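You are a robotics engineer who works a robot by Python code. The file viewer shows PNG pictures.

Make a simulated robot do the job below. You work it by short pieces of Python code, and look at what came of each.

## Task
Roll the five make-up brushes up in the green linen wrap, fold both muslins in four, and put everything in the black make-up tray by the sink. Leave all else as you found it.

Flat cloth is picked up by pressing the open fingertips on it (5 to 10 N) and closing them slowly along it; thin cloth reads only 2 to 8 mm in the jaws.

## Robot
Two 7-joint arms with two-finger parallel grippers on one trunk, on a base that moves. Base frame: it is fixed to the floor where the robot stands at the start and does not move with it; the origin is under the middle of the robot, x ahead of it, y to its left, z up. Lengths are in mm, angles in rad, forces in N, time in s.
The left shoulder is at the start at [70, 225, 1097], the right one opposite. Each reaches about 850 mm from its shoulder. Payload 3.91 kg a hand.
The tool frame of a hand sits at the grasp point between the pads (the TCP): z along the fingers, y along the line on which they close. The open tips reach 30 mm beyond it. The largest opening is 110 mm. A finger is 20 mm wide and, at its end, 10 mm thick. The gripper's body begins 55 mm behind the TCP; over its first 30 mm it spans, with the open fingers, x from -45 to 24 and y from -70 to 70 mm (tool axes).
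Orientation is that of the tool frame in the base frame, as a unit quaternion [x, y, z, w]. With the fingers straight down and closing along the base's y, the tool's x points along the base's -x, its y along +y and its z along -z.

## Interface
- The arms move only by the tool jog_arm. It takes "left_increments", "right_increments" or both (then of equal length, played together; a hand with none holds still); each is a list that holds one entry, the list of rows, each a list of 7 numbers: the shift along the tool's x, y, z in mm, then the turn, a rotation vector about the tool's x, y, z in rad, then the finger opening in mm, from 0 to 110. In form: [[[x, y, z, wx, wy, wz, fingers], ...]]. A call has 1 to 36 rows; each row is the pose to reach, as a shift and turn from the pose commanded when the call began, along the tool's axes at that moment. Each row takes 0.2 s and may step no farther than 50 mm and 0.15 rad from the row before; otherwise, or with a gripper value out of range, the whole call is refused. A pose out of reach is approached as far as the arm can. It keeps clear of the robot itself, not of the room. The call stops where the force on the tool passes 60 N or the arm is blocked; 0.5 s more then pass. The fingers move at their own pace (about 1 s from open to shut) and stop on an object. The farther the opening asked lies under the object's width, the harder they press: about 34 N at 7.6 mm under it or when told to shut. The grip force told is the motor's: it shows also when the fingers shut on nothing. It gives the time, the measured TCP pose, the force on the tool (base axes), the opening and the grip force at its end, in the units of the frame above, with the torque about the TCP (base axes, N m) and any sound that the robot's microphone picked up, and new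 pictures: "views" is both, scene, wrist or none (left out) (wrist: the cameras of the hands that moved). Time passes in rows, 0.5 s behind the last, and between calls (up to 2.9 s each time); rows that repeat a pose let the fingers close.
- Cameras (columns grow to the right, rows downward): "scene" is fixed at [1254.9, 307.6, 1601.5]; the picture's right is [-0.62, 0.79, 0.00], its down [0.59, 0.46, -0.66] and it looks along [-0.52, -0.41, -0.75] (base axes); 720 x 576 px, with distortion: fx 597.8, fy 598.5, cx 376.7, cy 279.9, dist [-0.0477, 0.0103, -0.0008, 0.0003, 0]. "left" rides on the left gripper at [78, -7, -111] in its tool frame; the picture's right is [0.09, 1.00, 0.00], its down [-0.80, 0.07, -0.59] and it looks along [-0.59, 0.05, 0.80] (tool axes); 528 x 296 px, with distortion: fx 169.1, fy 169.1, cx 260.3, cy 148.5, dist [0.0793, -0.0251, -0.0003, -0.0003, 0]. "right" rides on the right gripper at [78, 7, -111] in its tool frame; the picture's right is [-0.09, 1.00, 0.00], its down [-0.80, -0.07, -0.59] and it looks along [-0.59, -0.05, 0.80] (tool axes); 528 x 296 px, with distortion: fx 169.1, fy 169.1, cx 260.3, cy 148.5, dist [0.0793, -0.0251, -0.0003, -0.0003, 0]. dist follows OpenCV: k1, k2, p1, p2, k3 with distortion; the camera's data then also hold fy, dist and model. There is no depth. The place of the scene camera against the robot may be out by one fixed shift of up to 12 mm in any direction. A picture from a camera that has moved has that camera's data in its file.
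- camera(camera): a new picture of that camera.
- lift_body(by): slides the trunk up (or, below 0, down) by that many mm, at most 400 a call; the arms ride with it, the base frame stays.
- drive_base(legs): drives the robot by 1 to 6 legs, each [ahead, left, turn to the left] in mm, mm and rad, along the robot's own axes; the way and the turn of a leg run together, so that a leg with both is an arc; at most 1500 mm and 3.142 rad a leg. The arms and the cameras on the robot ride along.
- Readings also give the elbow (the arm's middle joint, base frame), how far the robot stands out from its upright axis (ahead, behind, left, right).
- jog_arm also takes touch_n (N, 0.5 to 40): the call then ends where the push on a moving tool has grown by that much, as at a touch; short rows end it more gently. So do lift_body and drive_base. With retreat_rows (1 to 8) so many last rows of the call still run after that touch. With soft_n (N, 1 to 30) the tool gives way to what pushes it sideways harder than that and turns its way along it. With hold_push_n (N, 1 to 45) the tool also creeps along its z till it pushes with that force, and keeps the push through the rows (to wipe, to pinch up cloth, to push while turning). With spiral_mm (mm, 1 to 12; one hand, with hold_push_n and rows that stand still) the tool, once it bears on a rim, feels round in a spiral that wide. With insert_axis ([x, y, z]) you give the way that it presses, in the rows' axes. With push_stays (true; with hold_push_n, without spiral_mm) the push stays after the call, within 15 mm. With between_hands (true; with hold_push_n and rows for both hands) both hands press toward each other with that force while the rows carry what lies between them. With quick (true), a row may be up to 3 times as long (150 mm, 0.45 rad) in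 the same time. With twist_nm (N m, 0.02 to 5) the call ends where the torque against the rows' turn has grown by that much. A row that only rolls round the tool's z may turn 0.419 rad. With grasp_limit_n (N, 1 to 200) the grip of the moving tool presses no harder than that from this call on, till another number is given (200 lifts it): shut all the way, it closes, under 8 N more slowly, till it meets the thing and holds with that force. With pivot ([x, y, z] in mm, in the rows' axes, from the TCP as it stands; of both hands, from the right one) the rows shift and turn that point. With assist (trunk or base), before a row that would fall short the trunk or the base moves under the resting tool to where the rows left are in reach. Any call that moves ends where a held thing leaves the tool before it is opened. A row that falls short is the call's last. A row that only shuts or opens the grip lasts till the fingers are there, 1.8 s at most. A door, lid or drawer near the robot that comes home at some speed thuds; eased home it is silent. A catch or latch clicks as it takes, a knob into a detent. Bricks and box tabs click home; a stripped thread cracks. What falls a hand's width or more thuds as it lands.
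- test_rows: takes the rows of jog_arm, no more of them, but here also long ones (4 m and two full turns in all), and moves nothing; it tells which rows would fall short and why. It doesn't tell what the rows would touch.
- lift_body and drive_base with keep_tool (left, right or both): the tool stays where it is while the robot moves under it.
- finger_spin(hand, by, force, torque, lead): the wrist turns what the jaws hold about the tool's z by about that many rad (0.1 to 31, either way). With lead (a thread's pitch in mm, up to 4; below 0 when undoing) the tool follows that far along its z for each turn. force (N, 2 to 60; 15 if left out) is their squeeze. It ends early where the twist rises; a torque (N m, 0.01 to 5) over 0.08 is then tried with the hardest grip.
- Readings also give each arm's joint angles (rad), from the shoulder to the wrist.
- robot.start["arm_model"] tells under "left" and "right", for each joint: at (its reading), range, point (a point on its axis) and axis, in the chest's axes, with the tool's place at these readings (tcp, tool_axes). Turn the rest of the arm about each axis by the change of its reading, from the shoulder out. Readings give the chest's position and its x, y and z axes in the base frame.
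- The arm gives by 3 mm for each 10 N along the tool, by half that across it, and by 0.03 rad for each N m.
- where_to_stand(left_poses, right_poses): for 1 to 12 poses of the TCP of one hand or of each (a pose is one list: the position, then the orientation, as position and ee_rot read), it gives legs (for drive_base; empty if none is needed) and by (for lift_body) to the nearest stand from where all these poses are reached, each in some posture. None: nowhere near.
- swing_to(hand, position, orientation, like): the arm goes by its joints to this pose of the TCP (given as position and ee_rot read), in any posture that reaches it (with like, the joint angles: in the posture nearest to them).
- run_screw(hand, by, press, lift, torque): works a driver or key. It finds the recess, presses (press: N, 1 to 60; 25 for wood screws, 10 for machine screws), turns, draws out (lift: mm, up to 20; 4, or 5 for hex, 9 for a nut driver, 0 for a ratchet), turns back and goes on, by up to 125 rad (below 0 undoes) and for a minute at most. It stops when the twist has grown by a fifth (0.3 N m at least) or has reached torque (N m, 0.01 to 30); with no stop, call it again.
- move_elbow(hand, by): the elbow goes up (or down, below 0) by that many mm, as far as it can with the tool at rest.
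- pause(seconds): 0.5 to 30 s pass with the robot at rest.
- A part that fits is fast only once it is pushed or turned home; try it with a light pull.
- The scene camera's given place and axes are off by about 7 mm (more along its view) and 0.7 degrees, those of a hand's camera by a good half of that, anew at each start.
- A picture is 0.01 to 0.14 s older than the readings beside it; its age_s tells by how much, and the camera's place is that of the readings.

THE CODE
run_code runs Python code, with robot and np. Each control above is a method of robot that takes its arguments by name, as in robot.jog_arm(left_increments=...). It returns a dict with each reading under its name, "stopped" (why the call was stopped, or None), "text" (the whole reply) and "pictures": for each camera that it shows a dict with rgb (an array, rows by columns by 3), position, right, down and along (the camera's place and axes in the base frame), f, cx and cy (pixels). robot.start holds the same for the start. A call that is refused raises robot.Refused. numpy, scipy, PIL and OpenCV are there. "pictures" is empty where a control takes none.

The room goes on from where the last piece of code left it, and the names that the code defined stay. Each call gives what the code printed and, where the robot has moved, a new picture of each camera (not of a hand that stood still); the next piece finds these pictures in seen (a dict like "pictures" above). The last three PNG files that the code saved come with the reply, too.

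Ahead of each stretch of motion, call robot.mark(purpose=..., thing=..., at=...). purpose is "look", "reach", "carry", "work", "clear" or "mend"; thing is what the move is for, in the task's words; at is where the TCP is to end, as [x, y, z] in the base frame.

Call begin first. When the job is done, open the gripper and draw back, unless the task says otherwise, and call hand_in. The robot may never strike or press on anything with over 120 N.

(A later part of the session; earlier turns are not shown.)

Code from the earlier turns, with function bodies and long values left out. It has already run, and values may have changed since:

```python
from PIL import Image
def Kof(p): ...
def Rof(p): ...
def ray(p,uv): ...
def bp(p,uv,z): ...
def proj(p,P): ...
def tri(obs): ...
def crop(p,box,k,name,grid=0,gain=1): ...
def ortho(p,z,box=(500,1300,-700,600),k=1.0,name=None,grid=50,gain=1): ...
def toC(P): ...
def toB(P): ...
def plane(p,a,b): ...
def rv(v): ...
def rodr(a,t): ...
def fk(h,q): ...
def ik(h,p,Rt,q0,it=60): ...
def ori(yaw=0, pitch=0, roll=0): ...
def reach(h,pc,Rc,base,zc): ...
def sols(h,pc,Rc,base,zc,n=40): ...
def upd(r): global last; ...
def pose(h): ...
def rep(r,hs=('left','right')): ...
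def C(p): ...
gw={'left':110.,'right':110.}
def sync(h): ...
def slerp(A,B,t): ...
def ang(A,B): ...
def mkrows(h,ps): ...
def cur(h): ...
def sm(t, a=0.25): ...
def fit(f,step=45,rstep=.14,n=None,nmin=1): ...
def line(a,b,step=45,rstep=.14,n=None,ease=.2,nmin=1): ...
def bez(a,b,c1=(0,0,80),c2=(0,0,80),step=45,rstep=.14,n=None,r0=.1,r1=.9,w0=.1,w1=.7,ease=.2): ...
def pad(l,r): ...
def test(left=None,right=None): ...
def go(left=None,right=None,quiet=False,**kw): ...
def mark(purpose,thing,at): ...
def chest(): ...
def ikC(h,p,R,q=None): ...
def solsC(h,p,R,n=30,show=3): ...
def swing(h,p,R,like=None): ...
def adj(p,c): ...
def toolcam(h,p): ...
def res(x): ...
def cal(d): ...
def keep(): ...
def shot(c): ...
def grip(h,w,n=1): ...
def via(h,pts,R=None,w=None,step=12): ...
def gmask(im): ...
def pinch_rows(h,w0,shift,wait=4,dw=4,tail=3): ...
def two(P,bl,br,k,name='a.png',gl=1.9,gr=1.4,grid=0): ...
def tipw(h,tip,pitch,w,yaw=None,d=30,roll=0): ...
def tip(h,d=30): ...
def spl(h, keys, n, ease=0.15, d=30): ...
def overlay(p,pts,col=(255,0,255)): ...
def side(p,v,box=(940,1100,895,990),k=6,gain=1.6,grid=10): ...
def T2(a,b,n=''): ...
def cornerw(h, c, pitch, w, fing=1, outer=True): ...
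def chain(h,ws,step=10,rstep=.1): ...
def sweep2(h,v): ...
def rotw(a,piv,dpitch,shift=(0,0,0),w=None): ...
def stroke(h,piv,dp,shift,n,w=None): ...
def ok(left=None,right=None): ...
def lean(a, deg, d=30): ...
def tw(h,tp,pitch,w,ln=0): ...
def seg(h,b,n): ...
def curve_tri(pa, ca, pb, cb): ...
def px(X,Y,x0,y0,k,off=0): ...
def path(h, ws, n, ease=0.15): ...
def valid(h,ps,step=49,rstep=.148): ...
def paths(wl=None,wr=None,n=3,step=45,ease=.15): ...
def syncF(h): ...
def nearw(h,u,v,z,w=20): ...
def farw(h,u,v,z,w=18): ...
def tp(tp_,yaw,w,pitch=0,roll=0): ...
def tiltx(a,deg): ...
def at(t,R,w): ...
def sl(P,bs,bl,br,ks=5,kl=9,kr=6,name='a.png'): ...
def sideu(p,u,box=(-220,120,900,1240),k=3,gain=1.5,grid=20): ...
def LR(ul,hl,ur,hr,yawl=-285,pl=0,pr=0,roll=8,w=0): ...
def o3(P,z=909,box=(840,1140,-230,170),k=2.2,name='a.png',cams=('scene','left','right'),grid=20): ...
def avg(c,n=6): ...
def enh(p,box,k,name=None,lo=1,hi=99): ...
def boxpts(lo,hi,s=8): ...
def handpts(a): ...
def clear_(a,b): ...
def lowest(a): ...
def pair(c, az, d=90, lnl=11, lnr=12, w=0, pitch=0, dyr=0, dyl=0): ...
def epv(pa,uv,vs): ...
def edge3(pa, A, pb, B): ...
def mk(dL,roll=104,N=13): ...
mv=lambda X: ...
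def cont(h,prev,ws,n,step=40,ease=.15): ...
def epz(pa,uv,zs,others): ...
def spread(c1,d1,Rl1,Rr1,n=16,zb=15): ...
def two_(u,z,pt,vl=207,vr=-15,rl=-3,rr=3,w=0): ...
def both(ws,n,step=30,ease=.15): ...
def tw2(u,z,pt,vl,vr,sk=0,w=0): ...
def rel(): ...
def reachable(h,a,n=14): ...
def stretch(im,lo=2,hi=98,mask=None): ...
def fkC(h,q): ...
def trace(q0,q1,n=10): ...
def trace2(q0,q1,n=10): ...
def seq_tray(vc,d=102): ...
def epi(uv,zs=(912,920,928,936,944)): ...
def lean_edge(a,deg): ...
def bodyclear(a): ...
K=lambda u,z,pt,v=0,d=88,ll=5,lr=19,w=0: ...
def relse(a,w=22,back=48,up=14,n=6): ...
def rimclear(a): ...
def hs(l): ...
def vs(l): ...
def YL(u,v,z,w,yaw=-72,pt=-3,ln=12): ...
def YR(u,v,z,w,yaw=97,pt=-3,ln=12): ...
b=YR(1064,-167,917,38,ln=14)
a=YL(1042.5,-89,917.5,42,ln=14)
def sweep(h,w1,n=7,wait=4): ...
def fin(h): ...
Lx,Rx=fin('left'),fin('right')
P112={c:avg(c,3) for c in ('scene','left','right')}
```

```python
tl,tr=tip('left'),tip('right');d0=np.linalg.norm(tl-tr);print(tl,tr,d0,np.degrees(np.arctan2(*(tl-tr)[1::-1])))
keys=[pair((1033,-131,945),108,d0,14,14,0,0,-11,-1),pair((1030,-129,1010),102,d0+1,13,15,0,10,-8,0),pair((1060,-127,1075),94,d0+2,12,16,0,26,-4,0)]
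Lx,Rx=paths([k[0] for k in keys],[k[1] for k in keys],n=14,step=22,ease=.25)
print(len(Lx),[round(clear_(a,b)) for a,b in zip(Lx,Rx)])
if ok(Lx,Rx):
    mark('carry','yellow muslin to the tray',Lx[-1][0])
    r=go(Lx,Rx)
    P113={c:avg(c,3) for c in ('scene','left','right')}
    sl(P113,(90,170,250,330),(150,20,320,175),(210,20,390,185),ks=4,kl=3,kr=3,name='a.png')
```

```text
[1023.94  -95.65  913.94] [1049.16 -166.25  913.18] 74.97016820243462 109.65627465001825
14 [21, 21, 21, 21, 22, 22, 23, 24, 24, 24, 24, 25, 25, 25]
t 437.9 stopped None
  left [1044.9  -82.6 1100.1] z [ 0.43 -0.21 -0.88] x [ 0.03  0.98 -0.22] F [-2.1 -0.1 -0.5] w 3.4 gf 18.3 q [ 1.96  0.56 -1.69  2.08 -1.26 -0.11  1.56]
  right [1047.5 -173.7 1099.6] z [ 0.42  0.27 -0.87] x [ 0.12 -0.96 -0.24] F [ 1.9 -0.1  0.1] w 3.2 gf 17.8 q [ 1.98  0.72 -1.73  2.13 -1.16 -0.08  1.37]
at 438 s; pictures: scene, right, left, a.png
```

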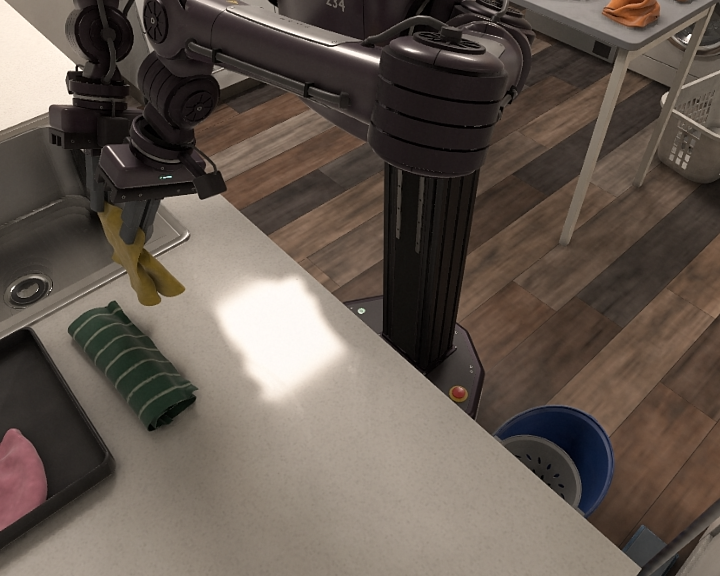

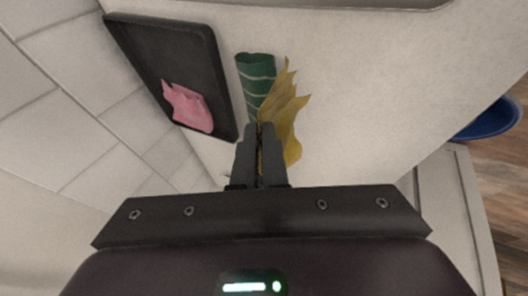

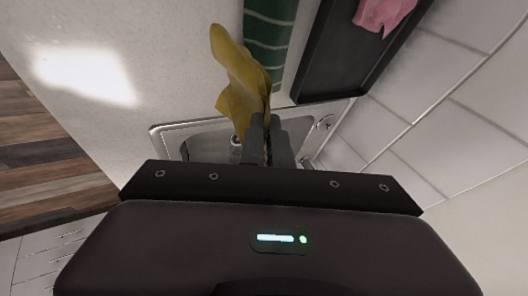

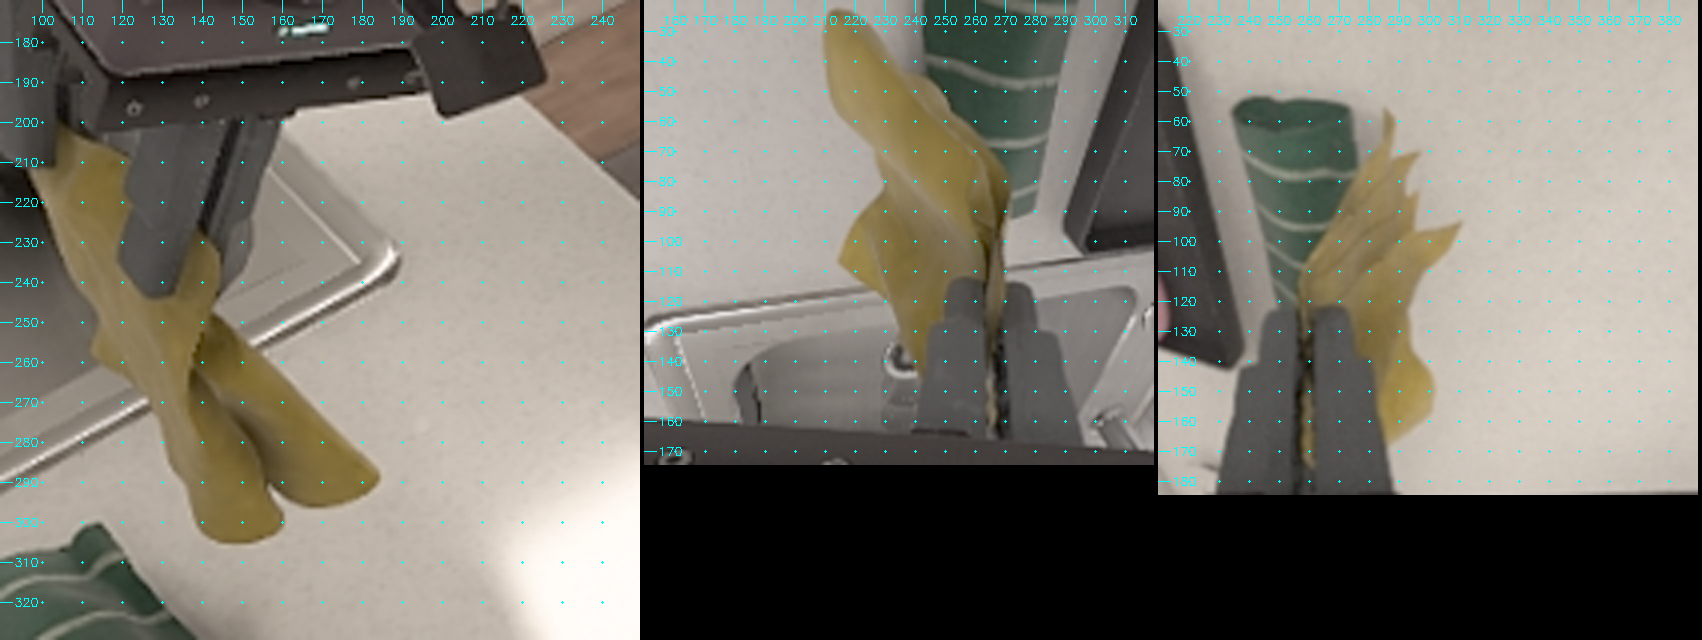

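```python
Lc,Rc,S=P113['left'],P113['right'],P113['scene']
print('near tube',tri([(S,(184,289)),(Lc,(213,23))]))
print('far tube',tri([(S,(155,304)),(Lc,(243,44))]))
print('near corner',tri([(Rc,(311,94)),(Lc,(215,107))]))
for uv in ((286,56),(297,70),(296,84)):
    print(uv,[(np.array(bp(Rc,uv,z)).reshape(-1)[:3].round().tolist(),np.round(proj(S,np.array(bp(Rc,uv,z)).reshape(-1)[:3])[0]).tolist()) for z in (960,980,1000)])
o=[ortho(P113[c],z,box=(1190,1480,-240,110),k=2.2,grid=20,gain=1.7) for c,z in (('left',940),('right',940),('left',916),('right',916))]
Image.fromarray(np.vstack([np.hstack(o[:2]),np.hstack(o[2:])])).save('a.png')
```

```text
near tube (array([1033.32,  -33.99, 1001.19]), [array([-1.2, -0.2]), array([-1.6, -1.7])])
far tube (array([1069.94,  -55.89,  981.51]), [array([-1. , -0.4]), array([-0.8, -1.1])])
near corner (array([1037.57, -141.41,  970.9 ]), [array([-1.1, -0. ]), array([-1. ,  0.1])])
(286, 56) [([1075.0, -179.0, 960.0], [113.0, 267.0]), ([1069.0, -188.0, 980.0], [110.0, 252.0]), ([1062.0, -198.0, 1000.0], [106.0, 236.0])]
(297, 70) [([1060.0, -164.0, 960.0], [127.0, 267.0]), ([1055.0, -175.0, 980.0], [123.0, 252.0]), ([1050.0, -186.0, 1000.0], [118.0, 237.0])]
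(296, 84) [([1060.0, -145.0, 960.0], [134.0, 274.0]), ([1054.0, -158.0, 980.0], [128.0, 258.0]), ([1049.0, -171.0, 1000.0], [123.0, 242.0])]
at 438 s; pictures: a.png
```

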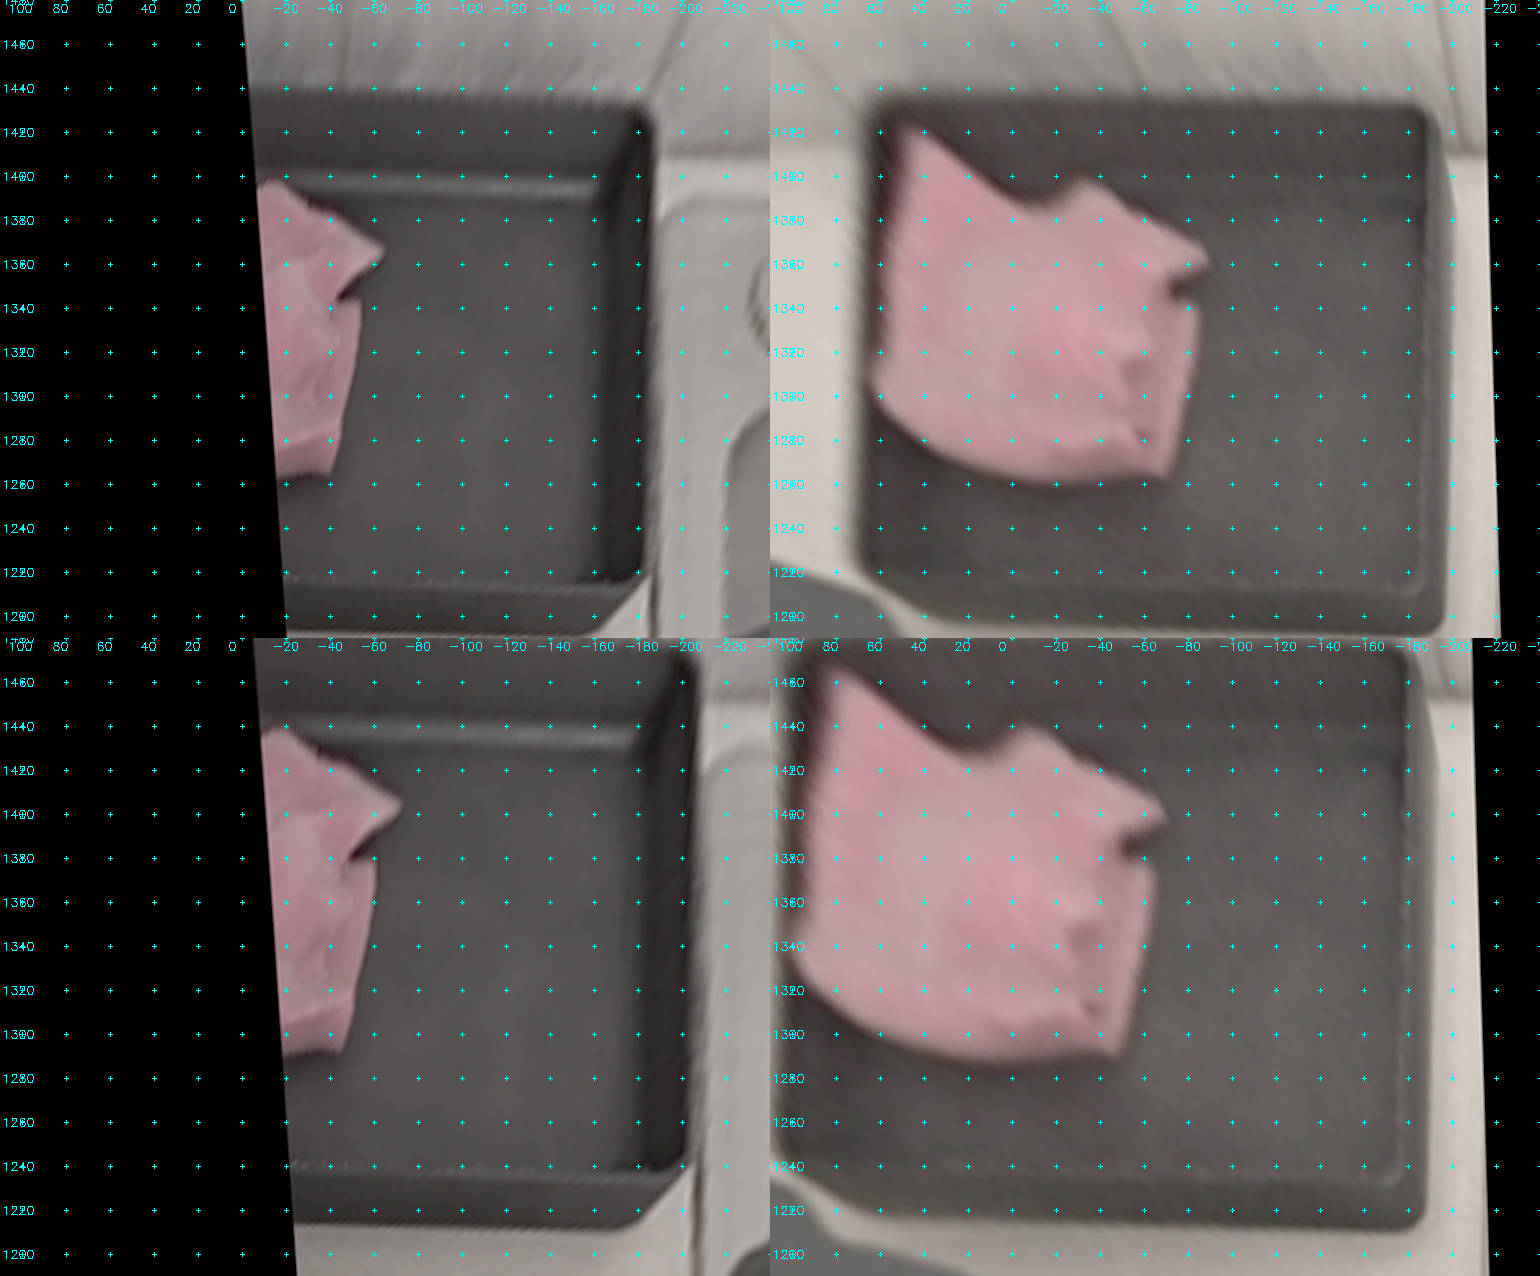

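```python
def rimclear(a):
    Q=handpts(a)
    du=np.maximum(np.maximum(1219-Q[:,0],Q[:,0]-1441),0);dv=np.maximum(np.maximum(-189-Q[:,1],Q[:,1]-72),0)
    ins=np.minimum(np.minimum(Q[:,0]-1219,1441-Q[:,0]),np.minimum(Q[:,1]+189,72-Q[:,1]))
    dh=np.where(ins>0,ins,np.hypot(du,dv));dh=np.maximum(dh-2,0)
    return round(float(np.hypot(dh,np.maximum(Q[:,2]-940,0)).min()))
KY=lambda u,z,pt,v=-122,ll=22,lr=11,az=90,w=0:pair((u,v,z),az,77,ll,lr,w,pt,-3,0)
keys=[KY(1170,1088,42,-125,16,15,92),KY(1280,1080,58,-123,20,12),KY(1360,1055,64)]
Lx,Rx=paths([k[0] for k in keys],[k[1] for k in keys],n=13,step=35,ease=.2)
fut=[KY(1400,1015,64),KY(1365,998,61),KY(1335,970,52),KY(1326,948,43),KY(1328,933,37)]
print(len(Lx),[round(clear_(a,b)) for a,b in zip(Lx,Rx)],[(rimclear(a),rimclear(b)) for a,b in fut])
if ok(Lx+[k[0] for k in fut],Rx+[k[1] for k in fut]):
    r=go(Lx,Rx)
    P114={c:avg(c,4) for c in ('scene','left','right')}
    sl(P114,None,(130,20,320,175),(210,20,390,185),kl=4,kr=4,name='a.png')
```

```text
13 [25, 26, 28, 29, 30, 31, 32, 32, 33, 33, 34, 34, 34] [(73, 45), (49, 34), (24, 23), (13, 16), (11, 13)]
t 441.9 stopped None
  left [1335.4  -73.  1064.3] z [ 0.83 -0.37 -0.42] x [ 0.34  0.93 -0.16] F [-2.  -1.   2.2] w 3.4 gf 17.8 q [ 1.66  0.45 -1.97  1.3  -0.19 -0.32  0.53]
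  right [1331.3 -167.6 1067.7] z [ 0.89  0.19 -0.42] x [ 0.15 -0.98 -0.13] F [-0.7  0.2 -1.3] w 3.1 gf 17.5 q [ 1.72  0.4  -2.02  1.34 -0.33 -0.53  0.72]
at 442 s; pictures: scene, right, left, a.png
```

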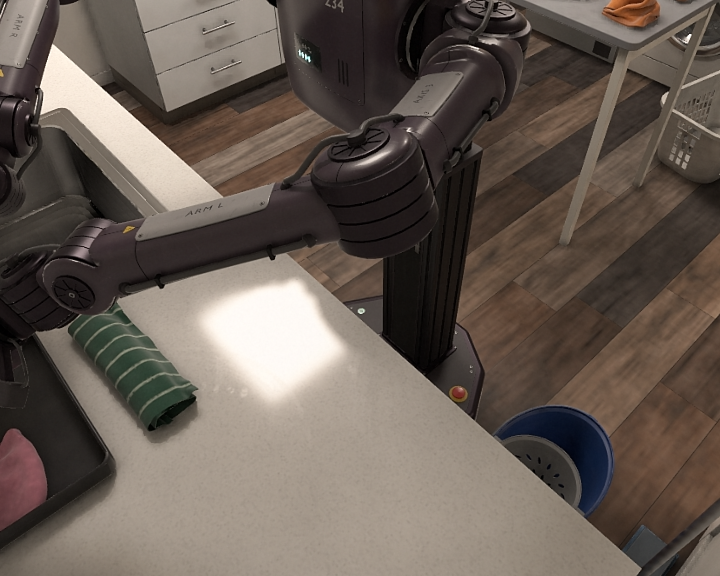

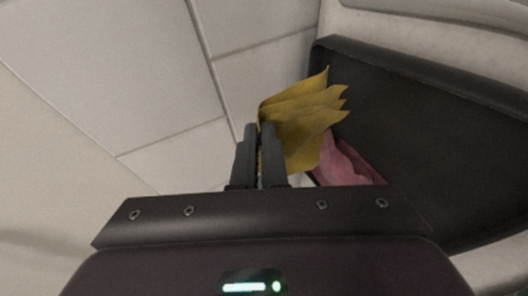

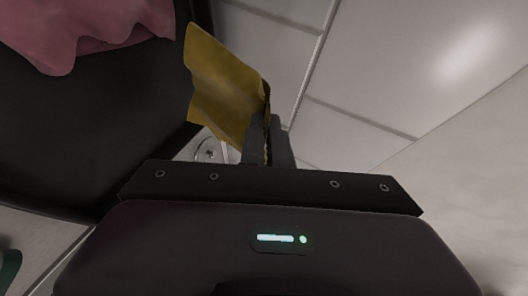

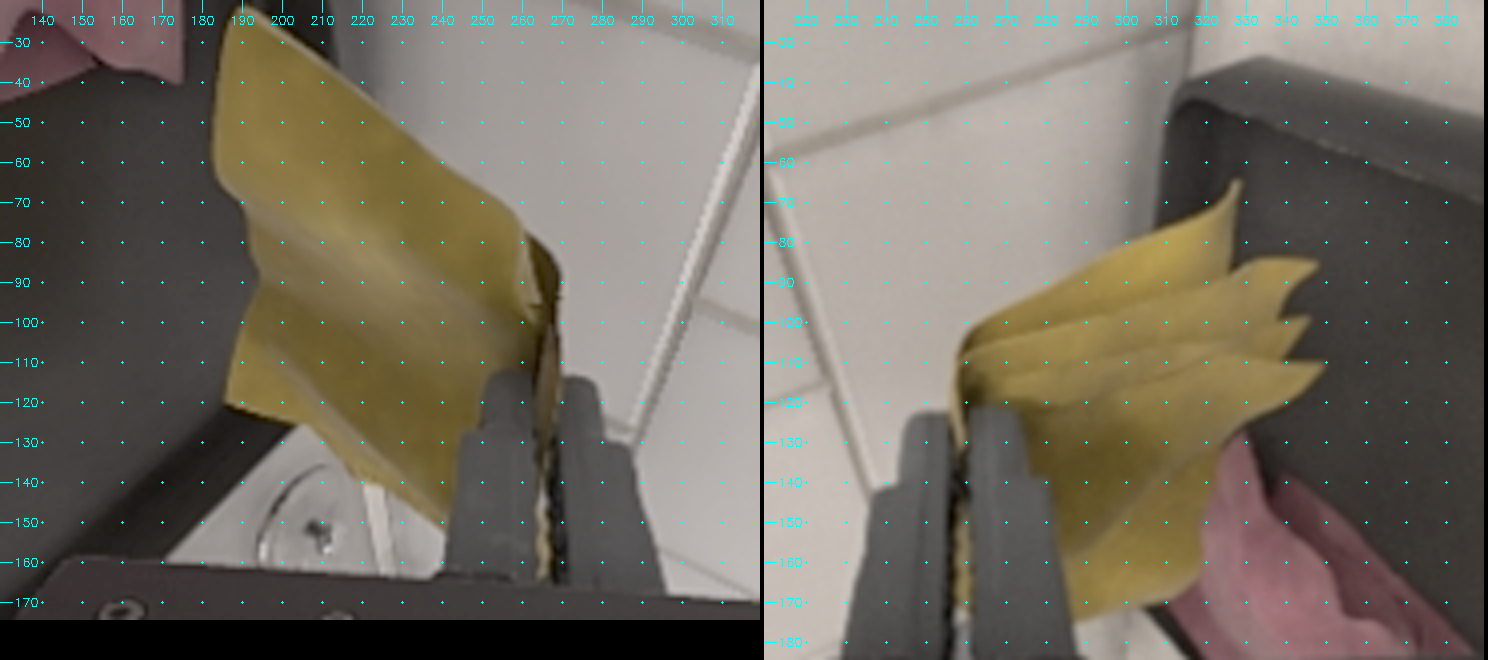

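```python
Lc,Rc=P114['left'],P114['right']
print('near tube',tri([(Lc,(190,22)),(Rc,(316,166))]))
print('near corner',tri([(Lc,(186,120)),(Rc,(350,111))]))
print('far corner',tri([(Lc,(218,139)),(Rc,(328,65))]))
for uv in ((328,65),(348,85),(346,99)):
    print(uv,[(np.array(bp(Rc,uv,z)).reshape(-1)[:3].round().tolist(),np.round(proj(Lc,np.array(bp(Rc,uv,z)).reshape(-1)[:3])[0]).tolist()) for z in (945,960,975,990)])
```

```text
near tube (array([1372.93,  -31.6 ,  969.79]), [array([-7.4,  0.3]), array([-3.5, -0.6])])
near corner (array([1354.2 , -138.64,  947.77]), [array([-0.5,  0.2]), array([-0.6, -0.1])])
far corner (array([1375.02, -189.13,  971.96]), [array([-1.3,  0.2]), array([-2.2,  0. ])])
(328, 65) [([1399.0, -174.0, 945.0], [210.0, 116.0]), ([1384.0, -183.0, 960.0], [213.0, 130.0]), ([1369.0, -192.0, 975.0], [216.0, 144.0]), ([1354.0, -201.0, 990.0], [219.0, 158.0])]
(348, 85) [([1367.0, -163.0, 945.0], [195.0, 125.0]), ([1355.0, -173.0, 960.0], [200.0, 139.0]), ([1343.0, -183.0, 975.0], [205.0, 153.0]), ([1331.0, -193.0, 990.0], [209.0, 167.0])]
(346, 99) [([1365.0, -147.0, 945.0], [191.0, 119.0]), ([1353.0, -159.0, 960.0], [197.0, 134.0]), ([1341.0, -171.0, 975.0], [202.0, 150.0]), ([1330.0, -182.0, 990.0], [207.0, 165.0])]
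at 442 s; pictures: none, as the robot has not moved
```

```python
keys=[KY(1394,1044,65,-116),KY(1410,1024,65,-113),KY(1380,1012,63,-114),KY(1348,995,59,-115),KY(1323,968,51,-117),KY(1315,948,43,-119)]
Lx,Rx=paths([k[0] for k in keys],[k[1] for k in keys],n=21,step=20,ease=.15)
print(len(Lx),min(round(clear_(a,b)) for a,b in zip(Lx,Rx)),min(rimclear(a) for a in Lx+Rx),max(handpts(a)[:,0].max() for a in Lx+Rx).round())
if ok(Lx,Rx):
    mark('carry','yellow muslin into the tray',Lx[-1][0])
    r=go(Lx,Rx)
    P115={c:avg(c,4) for c in ('scene','left','right')}
    o3(P115,918,box=(1220,1470,-220,40),k=2.9,name='b.png',cams=('left','right'))
    sl(P115,None,(190,20,400,175),(150,40,340,185),kl=4,kr=4,name='a.png')
```

```text
21 34 11 1420.0
t 446.9 stopped None
  left [1295.9  -69.7  966. ] z [ 0.63 -0.37 -0.68] x [ 0.26  0.93 -0.27] F [-0.3 -1.   1.5] w 3.4 gf 17.5 q [ 1.57  0.41 -1.94  1.22 -0.43 -0.13  0.67]
  right [1293.  -165.   969.3] z [ 0.68  0.19 -0.71] x [ 0.09 -0.98 -0.17] F [0.9 0.9 0. ] w 3.1 gf 17.6 q [ 1.61  0.34 -1.95  1.23 -0.59 -0.32  0.83]
at 447 s; pictures: scene, right, left, b.png, a.png
```

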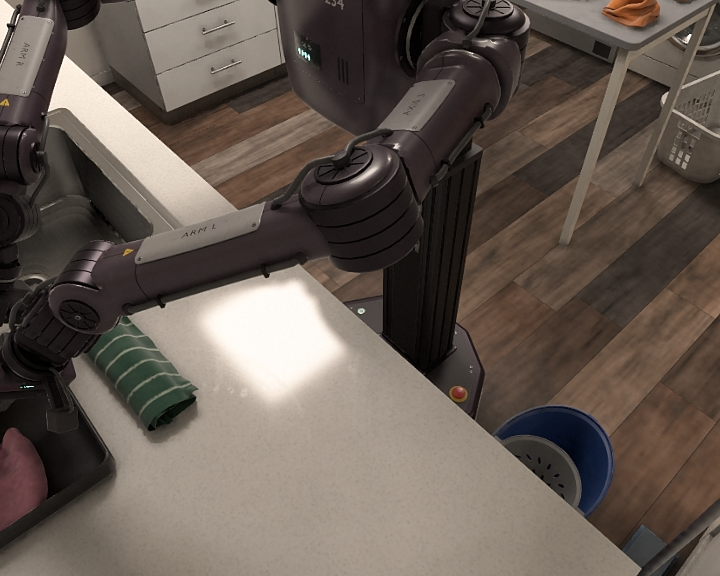

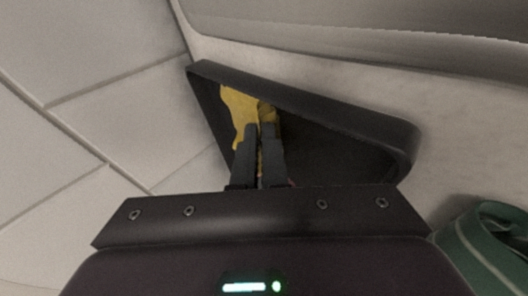

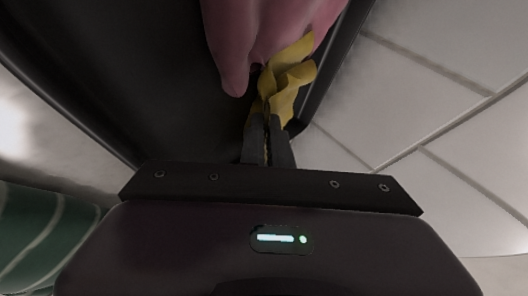

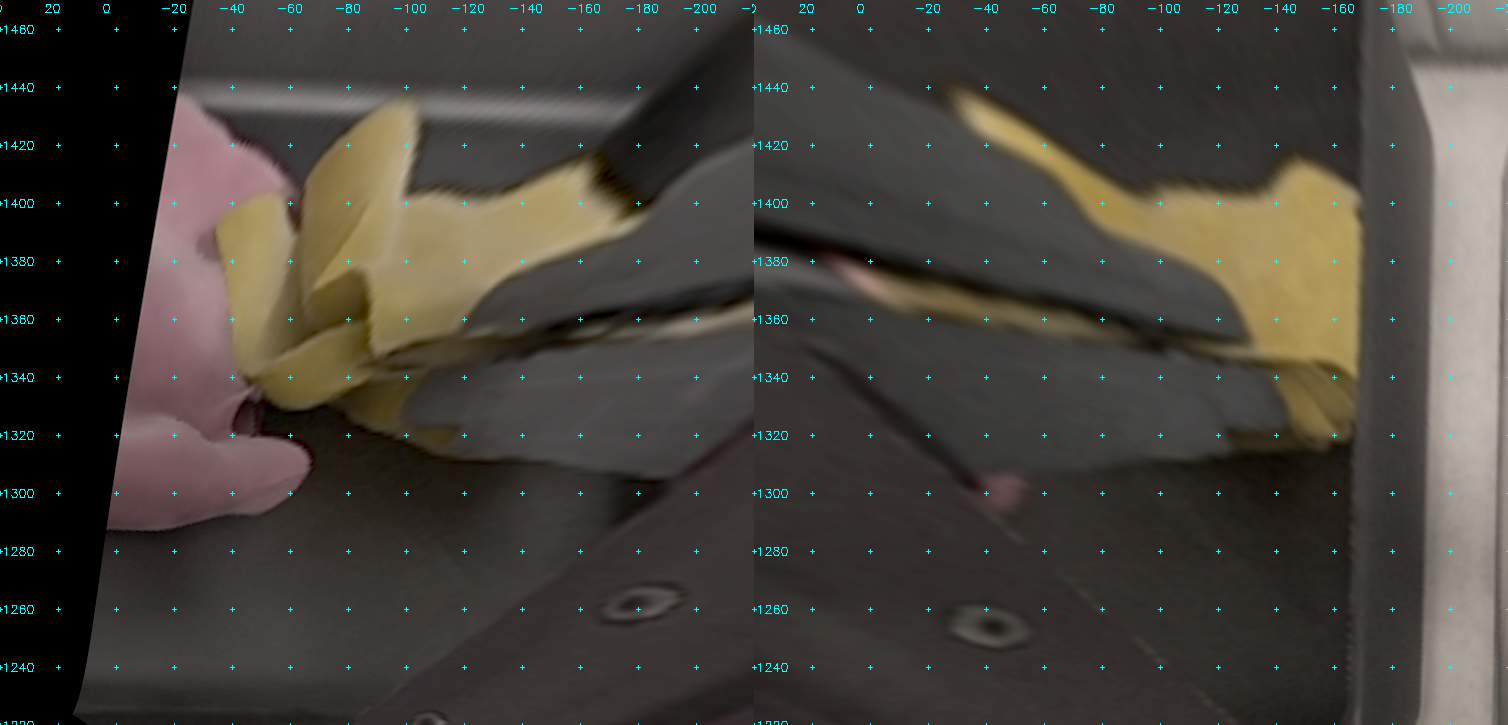

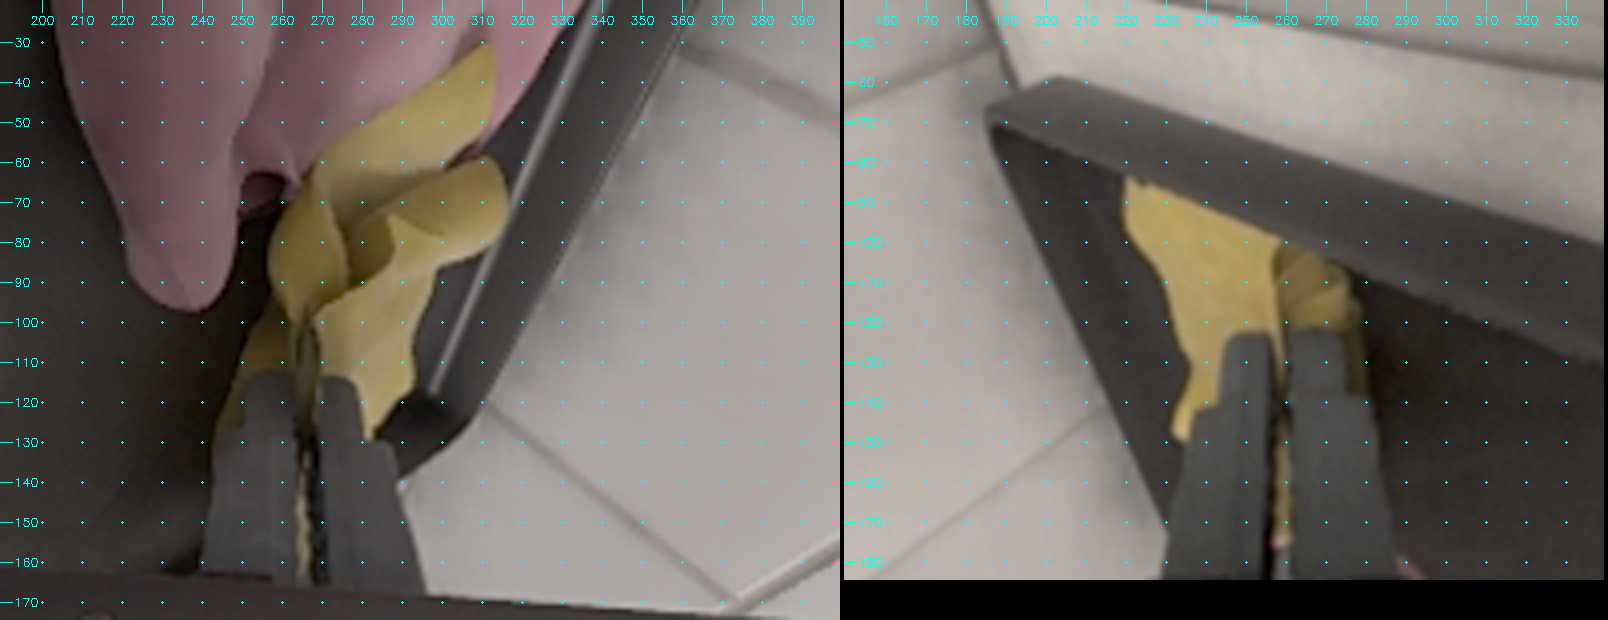

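```python
keys=[KY(1311,940,40,-120),KY(1313,932,37,-120)]
Lx,Rx=paths([k[0] for k in keys],[k[1] for k in keys],n=4,step=12,ease=.15)
L2,R2=relse(Lx[-1]),relse(Rx[-1])
print([rimclear(a) for a in Lx+L2],[rimclear(a) for a in Rx+R2])
if ok(Lx+L2,Rx+R2):
    r=go(Lx,Rx)
    mark('clear','yellow muslin, let go in the tray',L2[-1][0])
    r=go(L2,R2)
    P116={c:avg(c,6) for c in ('scene','left','right')}
    o3(P116,920,box=(1220,1470,-220,40),k=2.9,name='b.png',cams=('left','right'))
    sl(P116,None,(190,20,340,175),(180,40,340,185),kl=5,kr=5,name='a.png')
```

```text
[11, 10, 8, 6, 6, 6, 9, 18, 31, 45, 47, 48] [18, 16, 15, 14, 14, 14, 13, 14, 14, 16, 23, 27]
t 448.4 stopped None
  left [1296.4  -70.4  952.2] z [ 0.55 -0.37 -0.74] x [ 0.22  0.93 -0.3 ] F [-1.2 -1.1  2.2] w 3.4 gf 18.2 q [ 1.55  0.35 -1.92  1.11 -0.52 -0.03  0.7 ]
  right [1293.3 -165.4  956.2] z [ 0.6   0.19 -0.78] x [ 0.07 -0.98 -0.18] F [-0.1 -0.   1.5] w 3.1 gf 17.5 q [ 1.59  0.3  -1.93  1.13 -0.67 -0.21  0.83]
t 451.7 stopped None
  left [1269.4  -52.9 1001.6] z [ 0.55 -0.38 -0.74] x [ 0.22  0.93 -0.3 ] F [-1.1  0.7 -0.3] w 26.4 gf 0.2 q [ 1.68  0.49 -1.92  1.35 -0.6  -0.06  0.76]
  right [1265.3 -175.4 1006.2] z [ 0.6   0.18 -0.78] x [ 0.07 -0.98 -0.18] F [ 1.  -2.1 -1.4] w 27.6 gf 0.1 q [ 1.7   0.41 -1.9   1.35 -0.78 -0.24  0.92]
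at 452 s; pictures: scene, right, left, b.png, a.png
```

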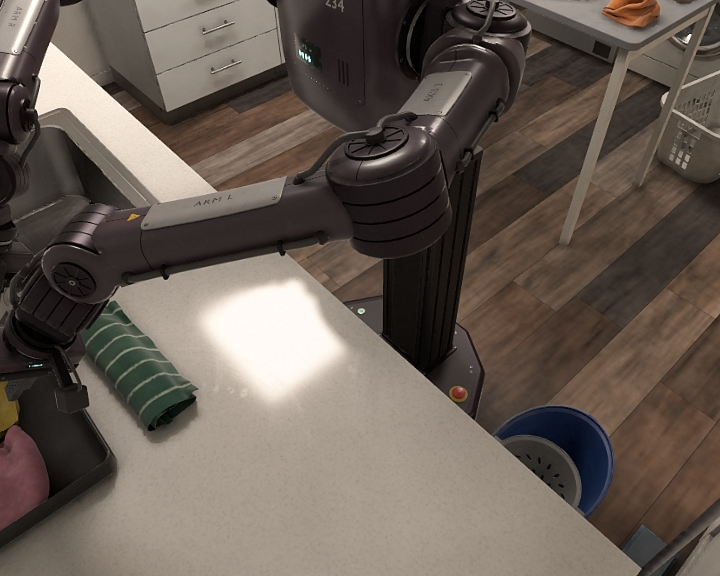

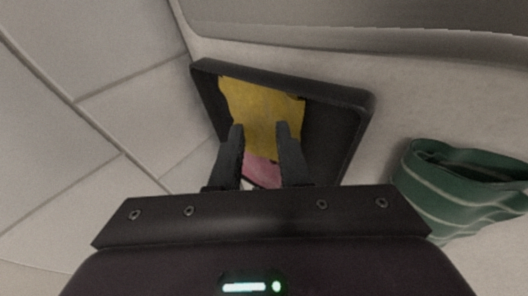

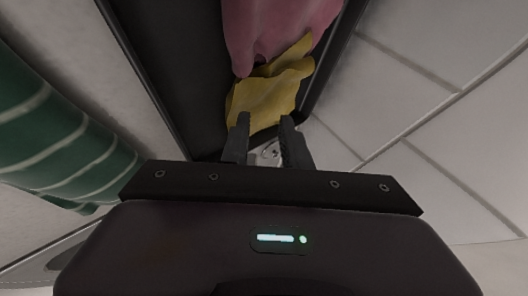

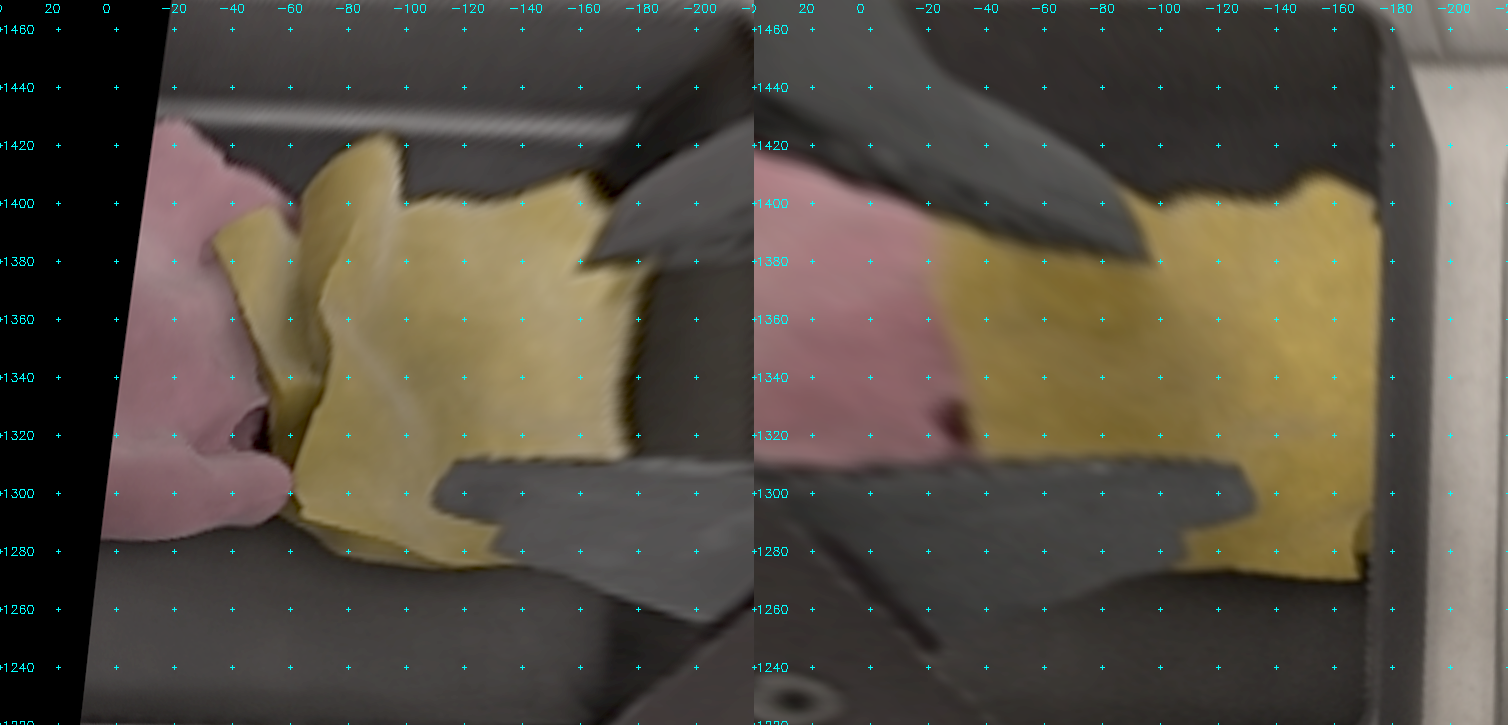

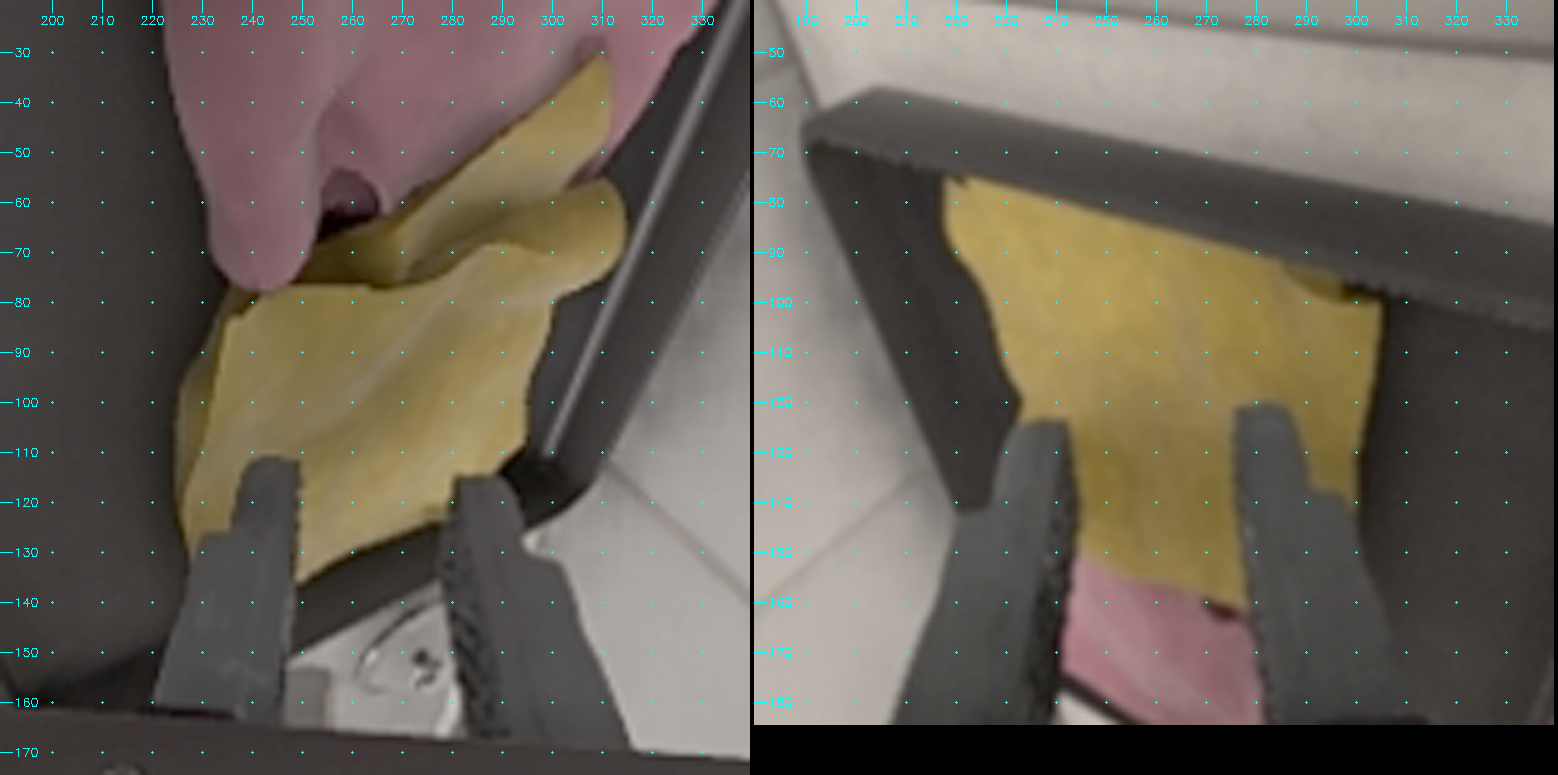

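```python
PL=lambda u,v,z,pt,ln=12:lean(tp((u,v,z),-90,0,pt),ln)
PR=lambda u,v,z,pt,ln=12:lean(tp((u,v,z),90,0,pt),ln)
l0=PL(1306,-78,958,30,17);l0=(l0[0],l0[1],4);r0=PR(1292,-158,955,28,12);r0=(r0[0],r0[1],4)
Lx,Rx=paths([l0,PL(1310,-80,926,27,15)],[r0,PR(1294,-157,925,24,12)],n=7,step=20)
pl_,Rl_,_=Lx[-1];pr_,Rr_,_=Rx[-1]
N=6;L2=[(pl_,Rl_,0)]*3+[(pl_+[18*sm(i/N,.3),0,0],Rl_,0) for i in range(1,N+1)];R2=[(pr_,Rr_,0)]*3+[(pr_+[18*sm(i/N,.3),0,0],Rr_,0) for i in range(1,N+1)]
dn=lambda a:(a[0]-[0,0,6],a[1],0)
print(min(round(clear_(a,b)) for a,b in zip(Lx+L2,Rx+R2)),min(rimclear(a) for a in Lx+Rx+[dn(x) for x in L2+R2]))
if ok(Lx+[dn(x) for x in L2],Rx+[dn(x) for x in R2]):
    mark('work','yellow muslin, press its spine flat',L2[-1][0])
    r=go(Lx,Rx,quiet=True)
    r=go(L2,R2,hold_push_n=5);syncF('left');syncF('right');print(tip('left'),tip('right'))
    P117={c:avg(c,4) for c in ('scene','left','right')}
    o3(P117,920,box=(1220,1470,-220,40),k=2.9,name='b.png',cams=('left','right'))
```

```text
26 13
t 455.5 stopped None
  left [1314.3  -72.7  949.9] z [ 0.44 -0.26 -0.86] x [ 0.12  0.97 -0.23] F [-2.1  0.5  0.5] w 0.0 gf 15.0 q [ 1.57  0.11 -1.96  0.75 -0.76  0.17  0.74]
  right [1299.7 -164.7  950.7] z [ 0.4   0.2  -0.89] x [ 0.08 -0.98 -0.19] F [ 1.2 -1.1  4.4] w 0.0 gf 0.1 q [ 1.59  0.13 -1.92  0.79 -0.86  0.13  0.74]
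[1327.84  -80.67  923.81] [1311.86 -158.3   922.79]
at 456 s; pictures: scene, right, left, b.png
```

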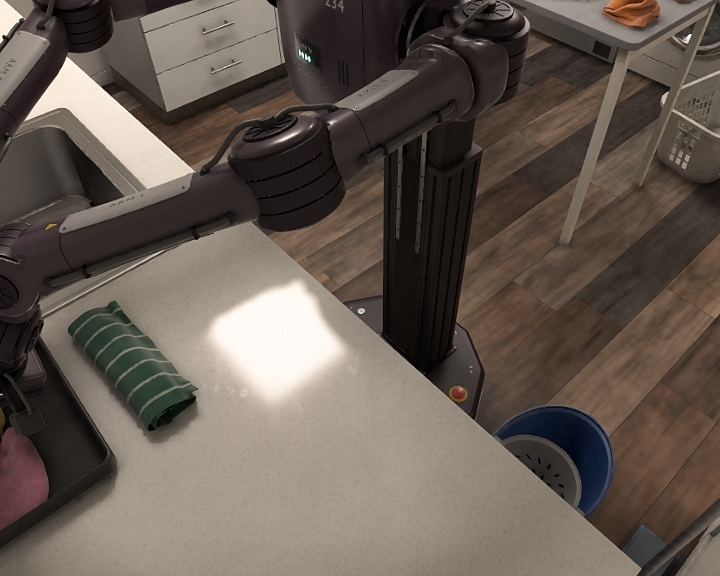

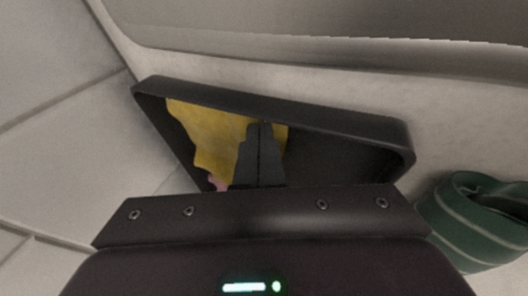

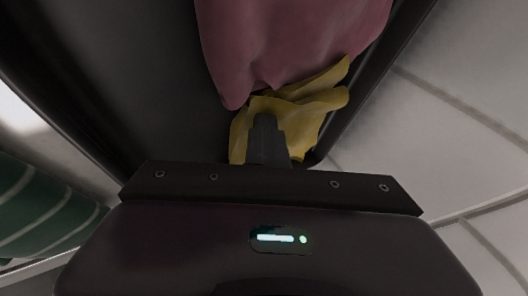

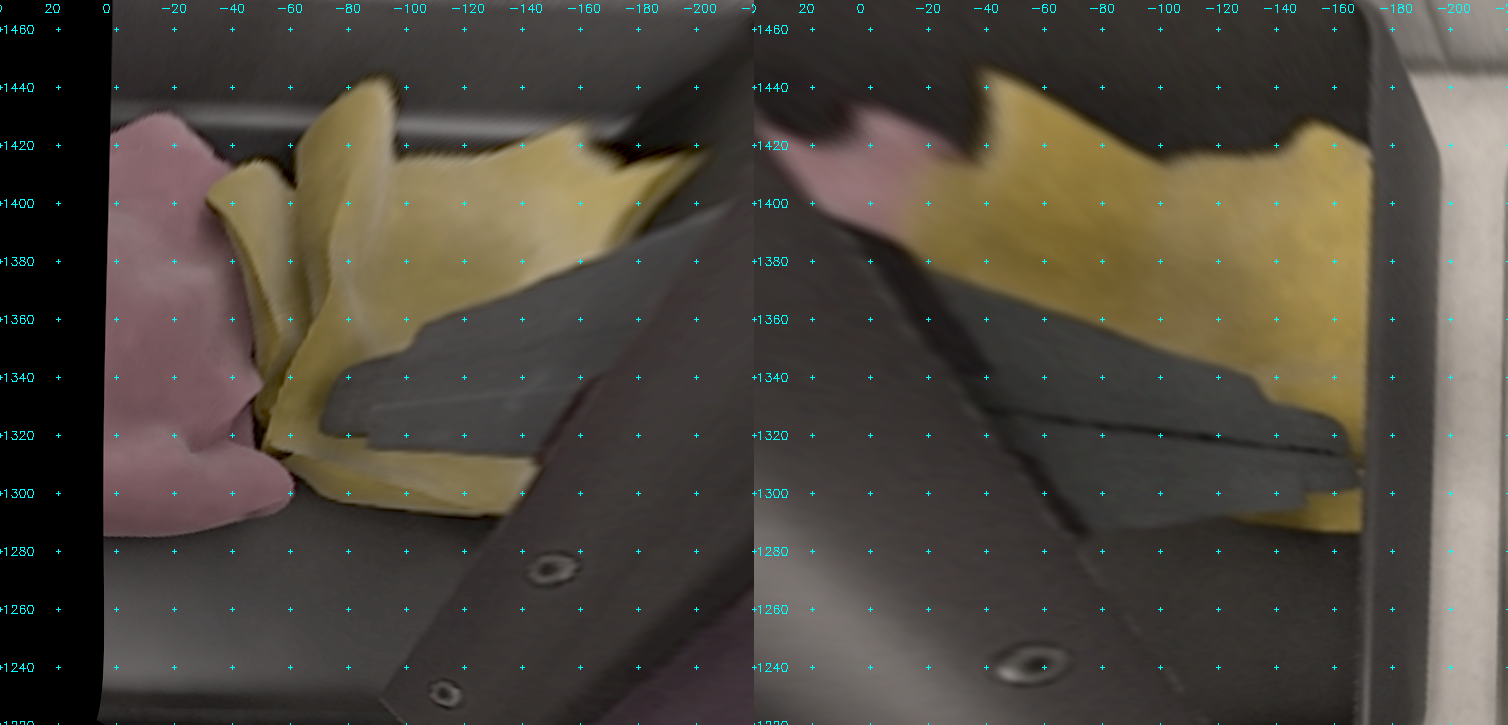

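```python
gw['left']=0;gw['right']=0
ws=[PL(1333,-79,940,28,12),PL(1355,-75,952,31,9),PL(1368,-73,940,33,8),PL(1368,-65,921.5,33,8)]
L1=path('left',ws,8);L1+=[L1[-1]]
ws=[PL(1371,-67,942,34,7),PL(1392,-71,955,37,6),PL(1406,-72,942,39,6),PL(1406,-56,922.5,39,6)]
L2=cont('left',L1[-1],ws,9);L2+=[L2[-1]]
L3=cont('left',L2[-1],[PL(1402,-56,946,39,6),(lambda a:(a[0],a[1],14))(PL(1340,-40,995,36,6))],6)
rh=lean(tp((1135,-150,985),90,92,4),6)
R1=path('right',[(lambda a:(a[0],a[1],6))(PR(1304,-157,955,23,11)),(lambda a:(a[0],a[1],40))(PR(1240,-154,1000,16,9)),rh],len(L1+L2))
print(min(rimclear(a) for a in L1+L2+L3+R1),min(clear_(a,b) for a,b in zip(L1+L2,R1)).round(),valid('right',R1))
if valid('left',L1+L2+L3) and ok(L1+L2+L3,R1):
    mark('work','yellow muslin, press its crease flat',L2[-1][0])
    r=go(L1+L2,R1)
    mark('clear','yellow muslin',L3[-1][0]);r=go(left=L3)
    P118={c:avg(c,6) for c in ('scene','left','right')}
    ortho(P118['left'],922,box=(1220,1470,-220,90),k=3.2,grid=20,gain=1.7,name='b.png')
    sl(P118,None,(150,0,340,175),(170,40,350,185),kl=4,kr=5,name='a.png')
```

```text
14 22.0 True
TEST: left hand would fall short: row 15, 16, 17, 18, 19 (row 15: joint 3 at its end (1 is at the shoulder); short by 8.0 mm and 0.017 rad; another posture of the arm reaches the last pose; with assist the robot looks for a place from which the rows are in reach)
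at 456 s; pictures: scene
```

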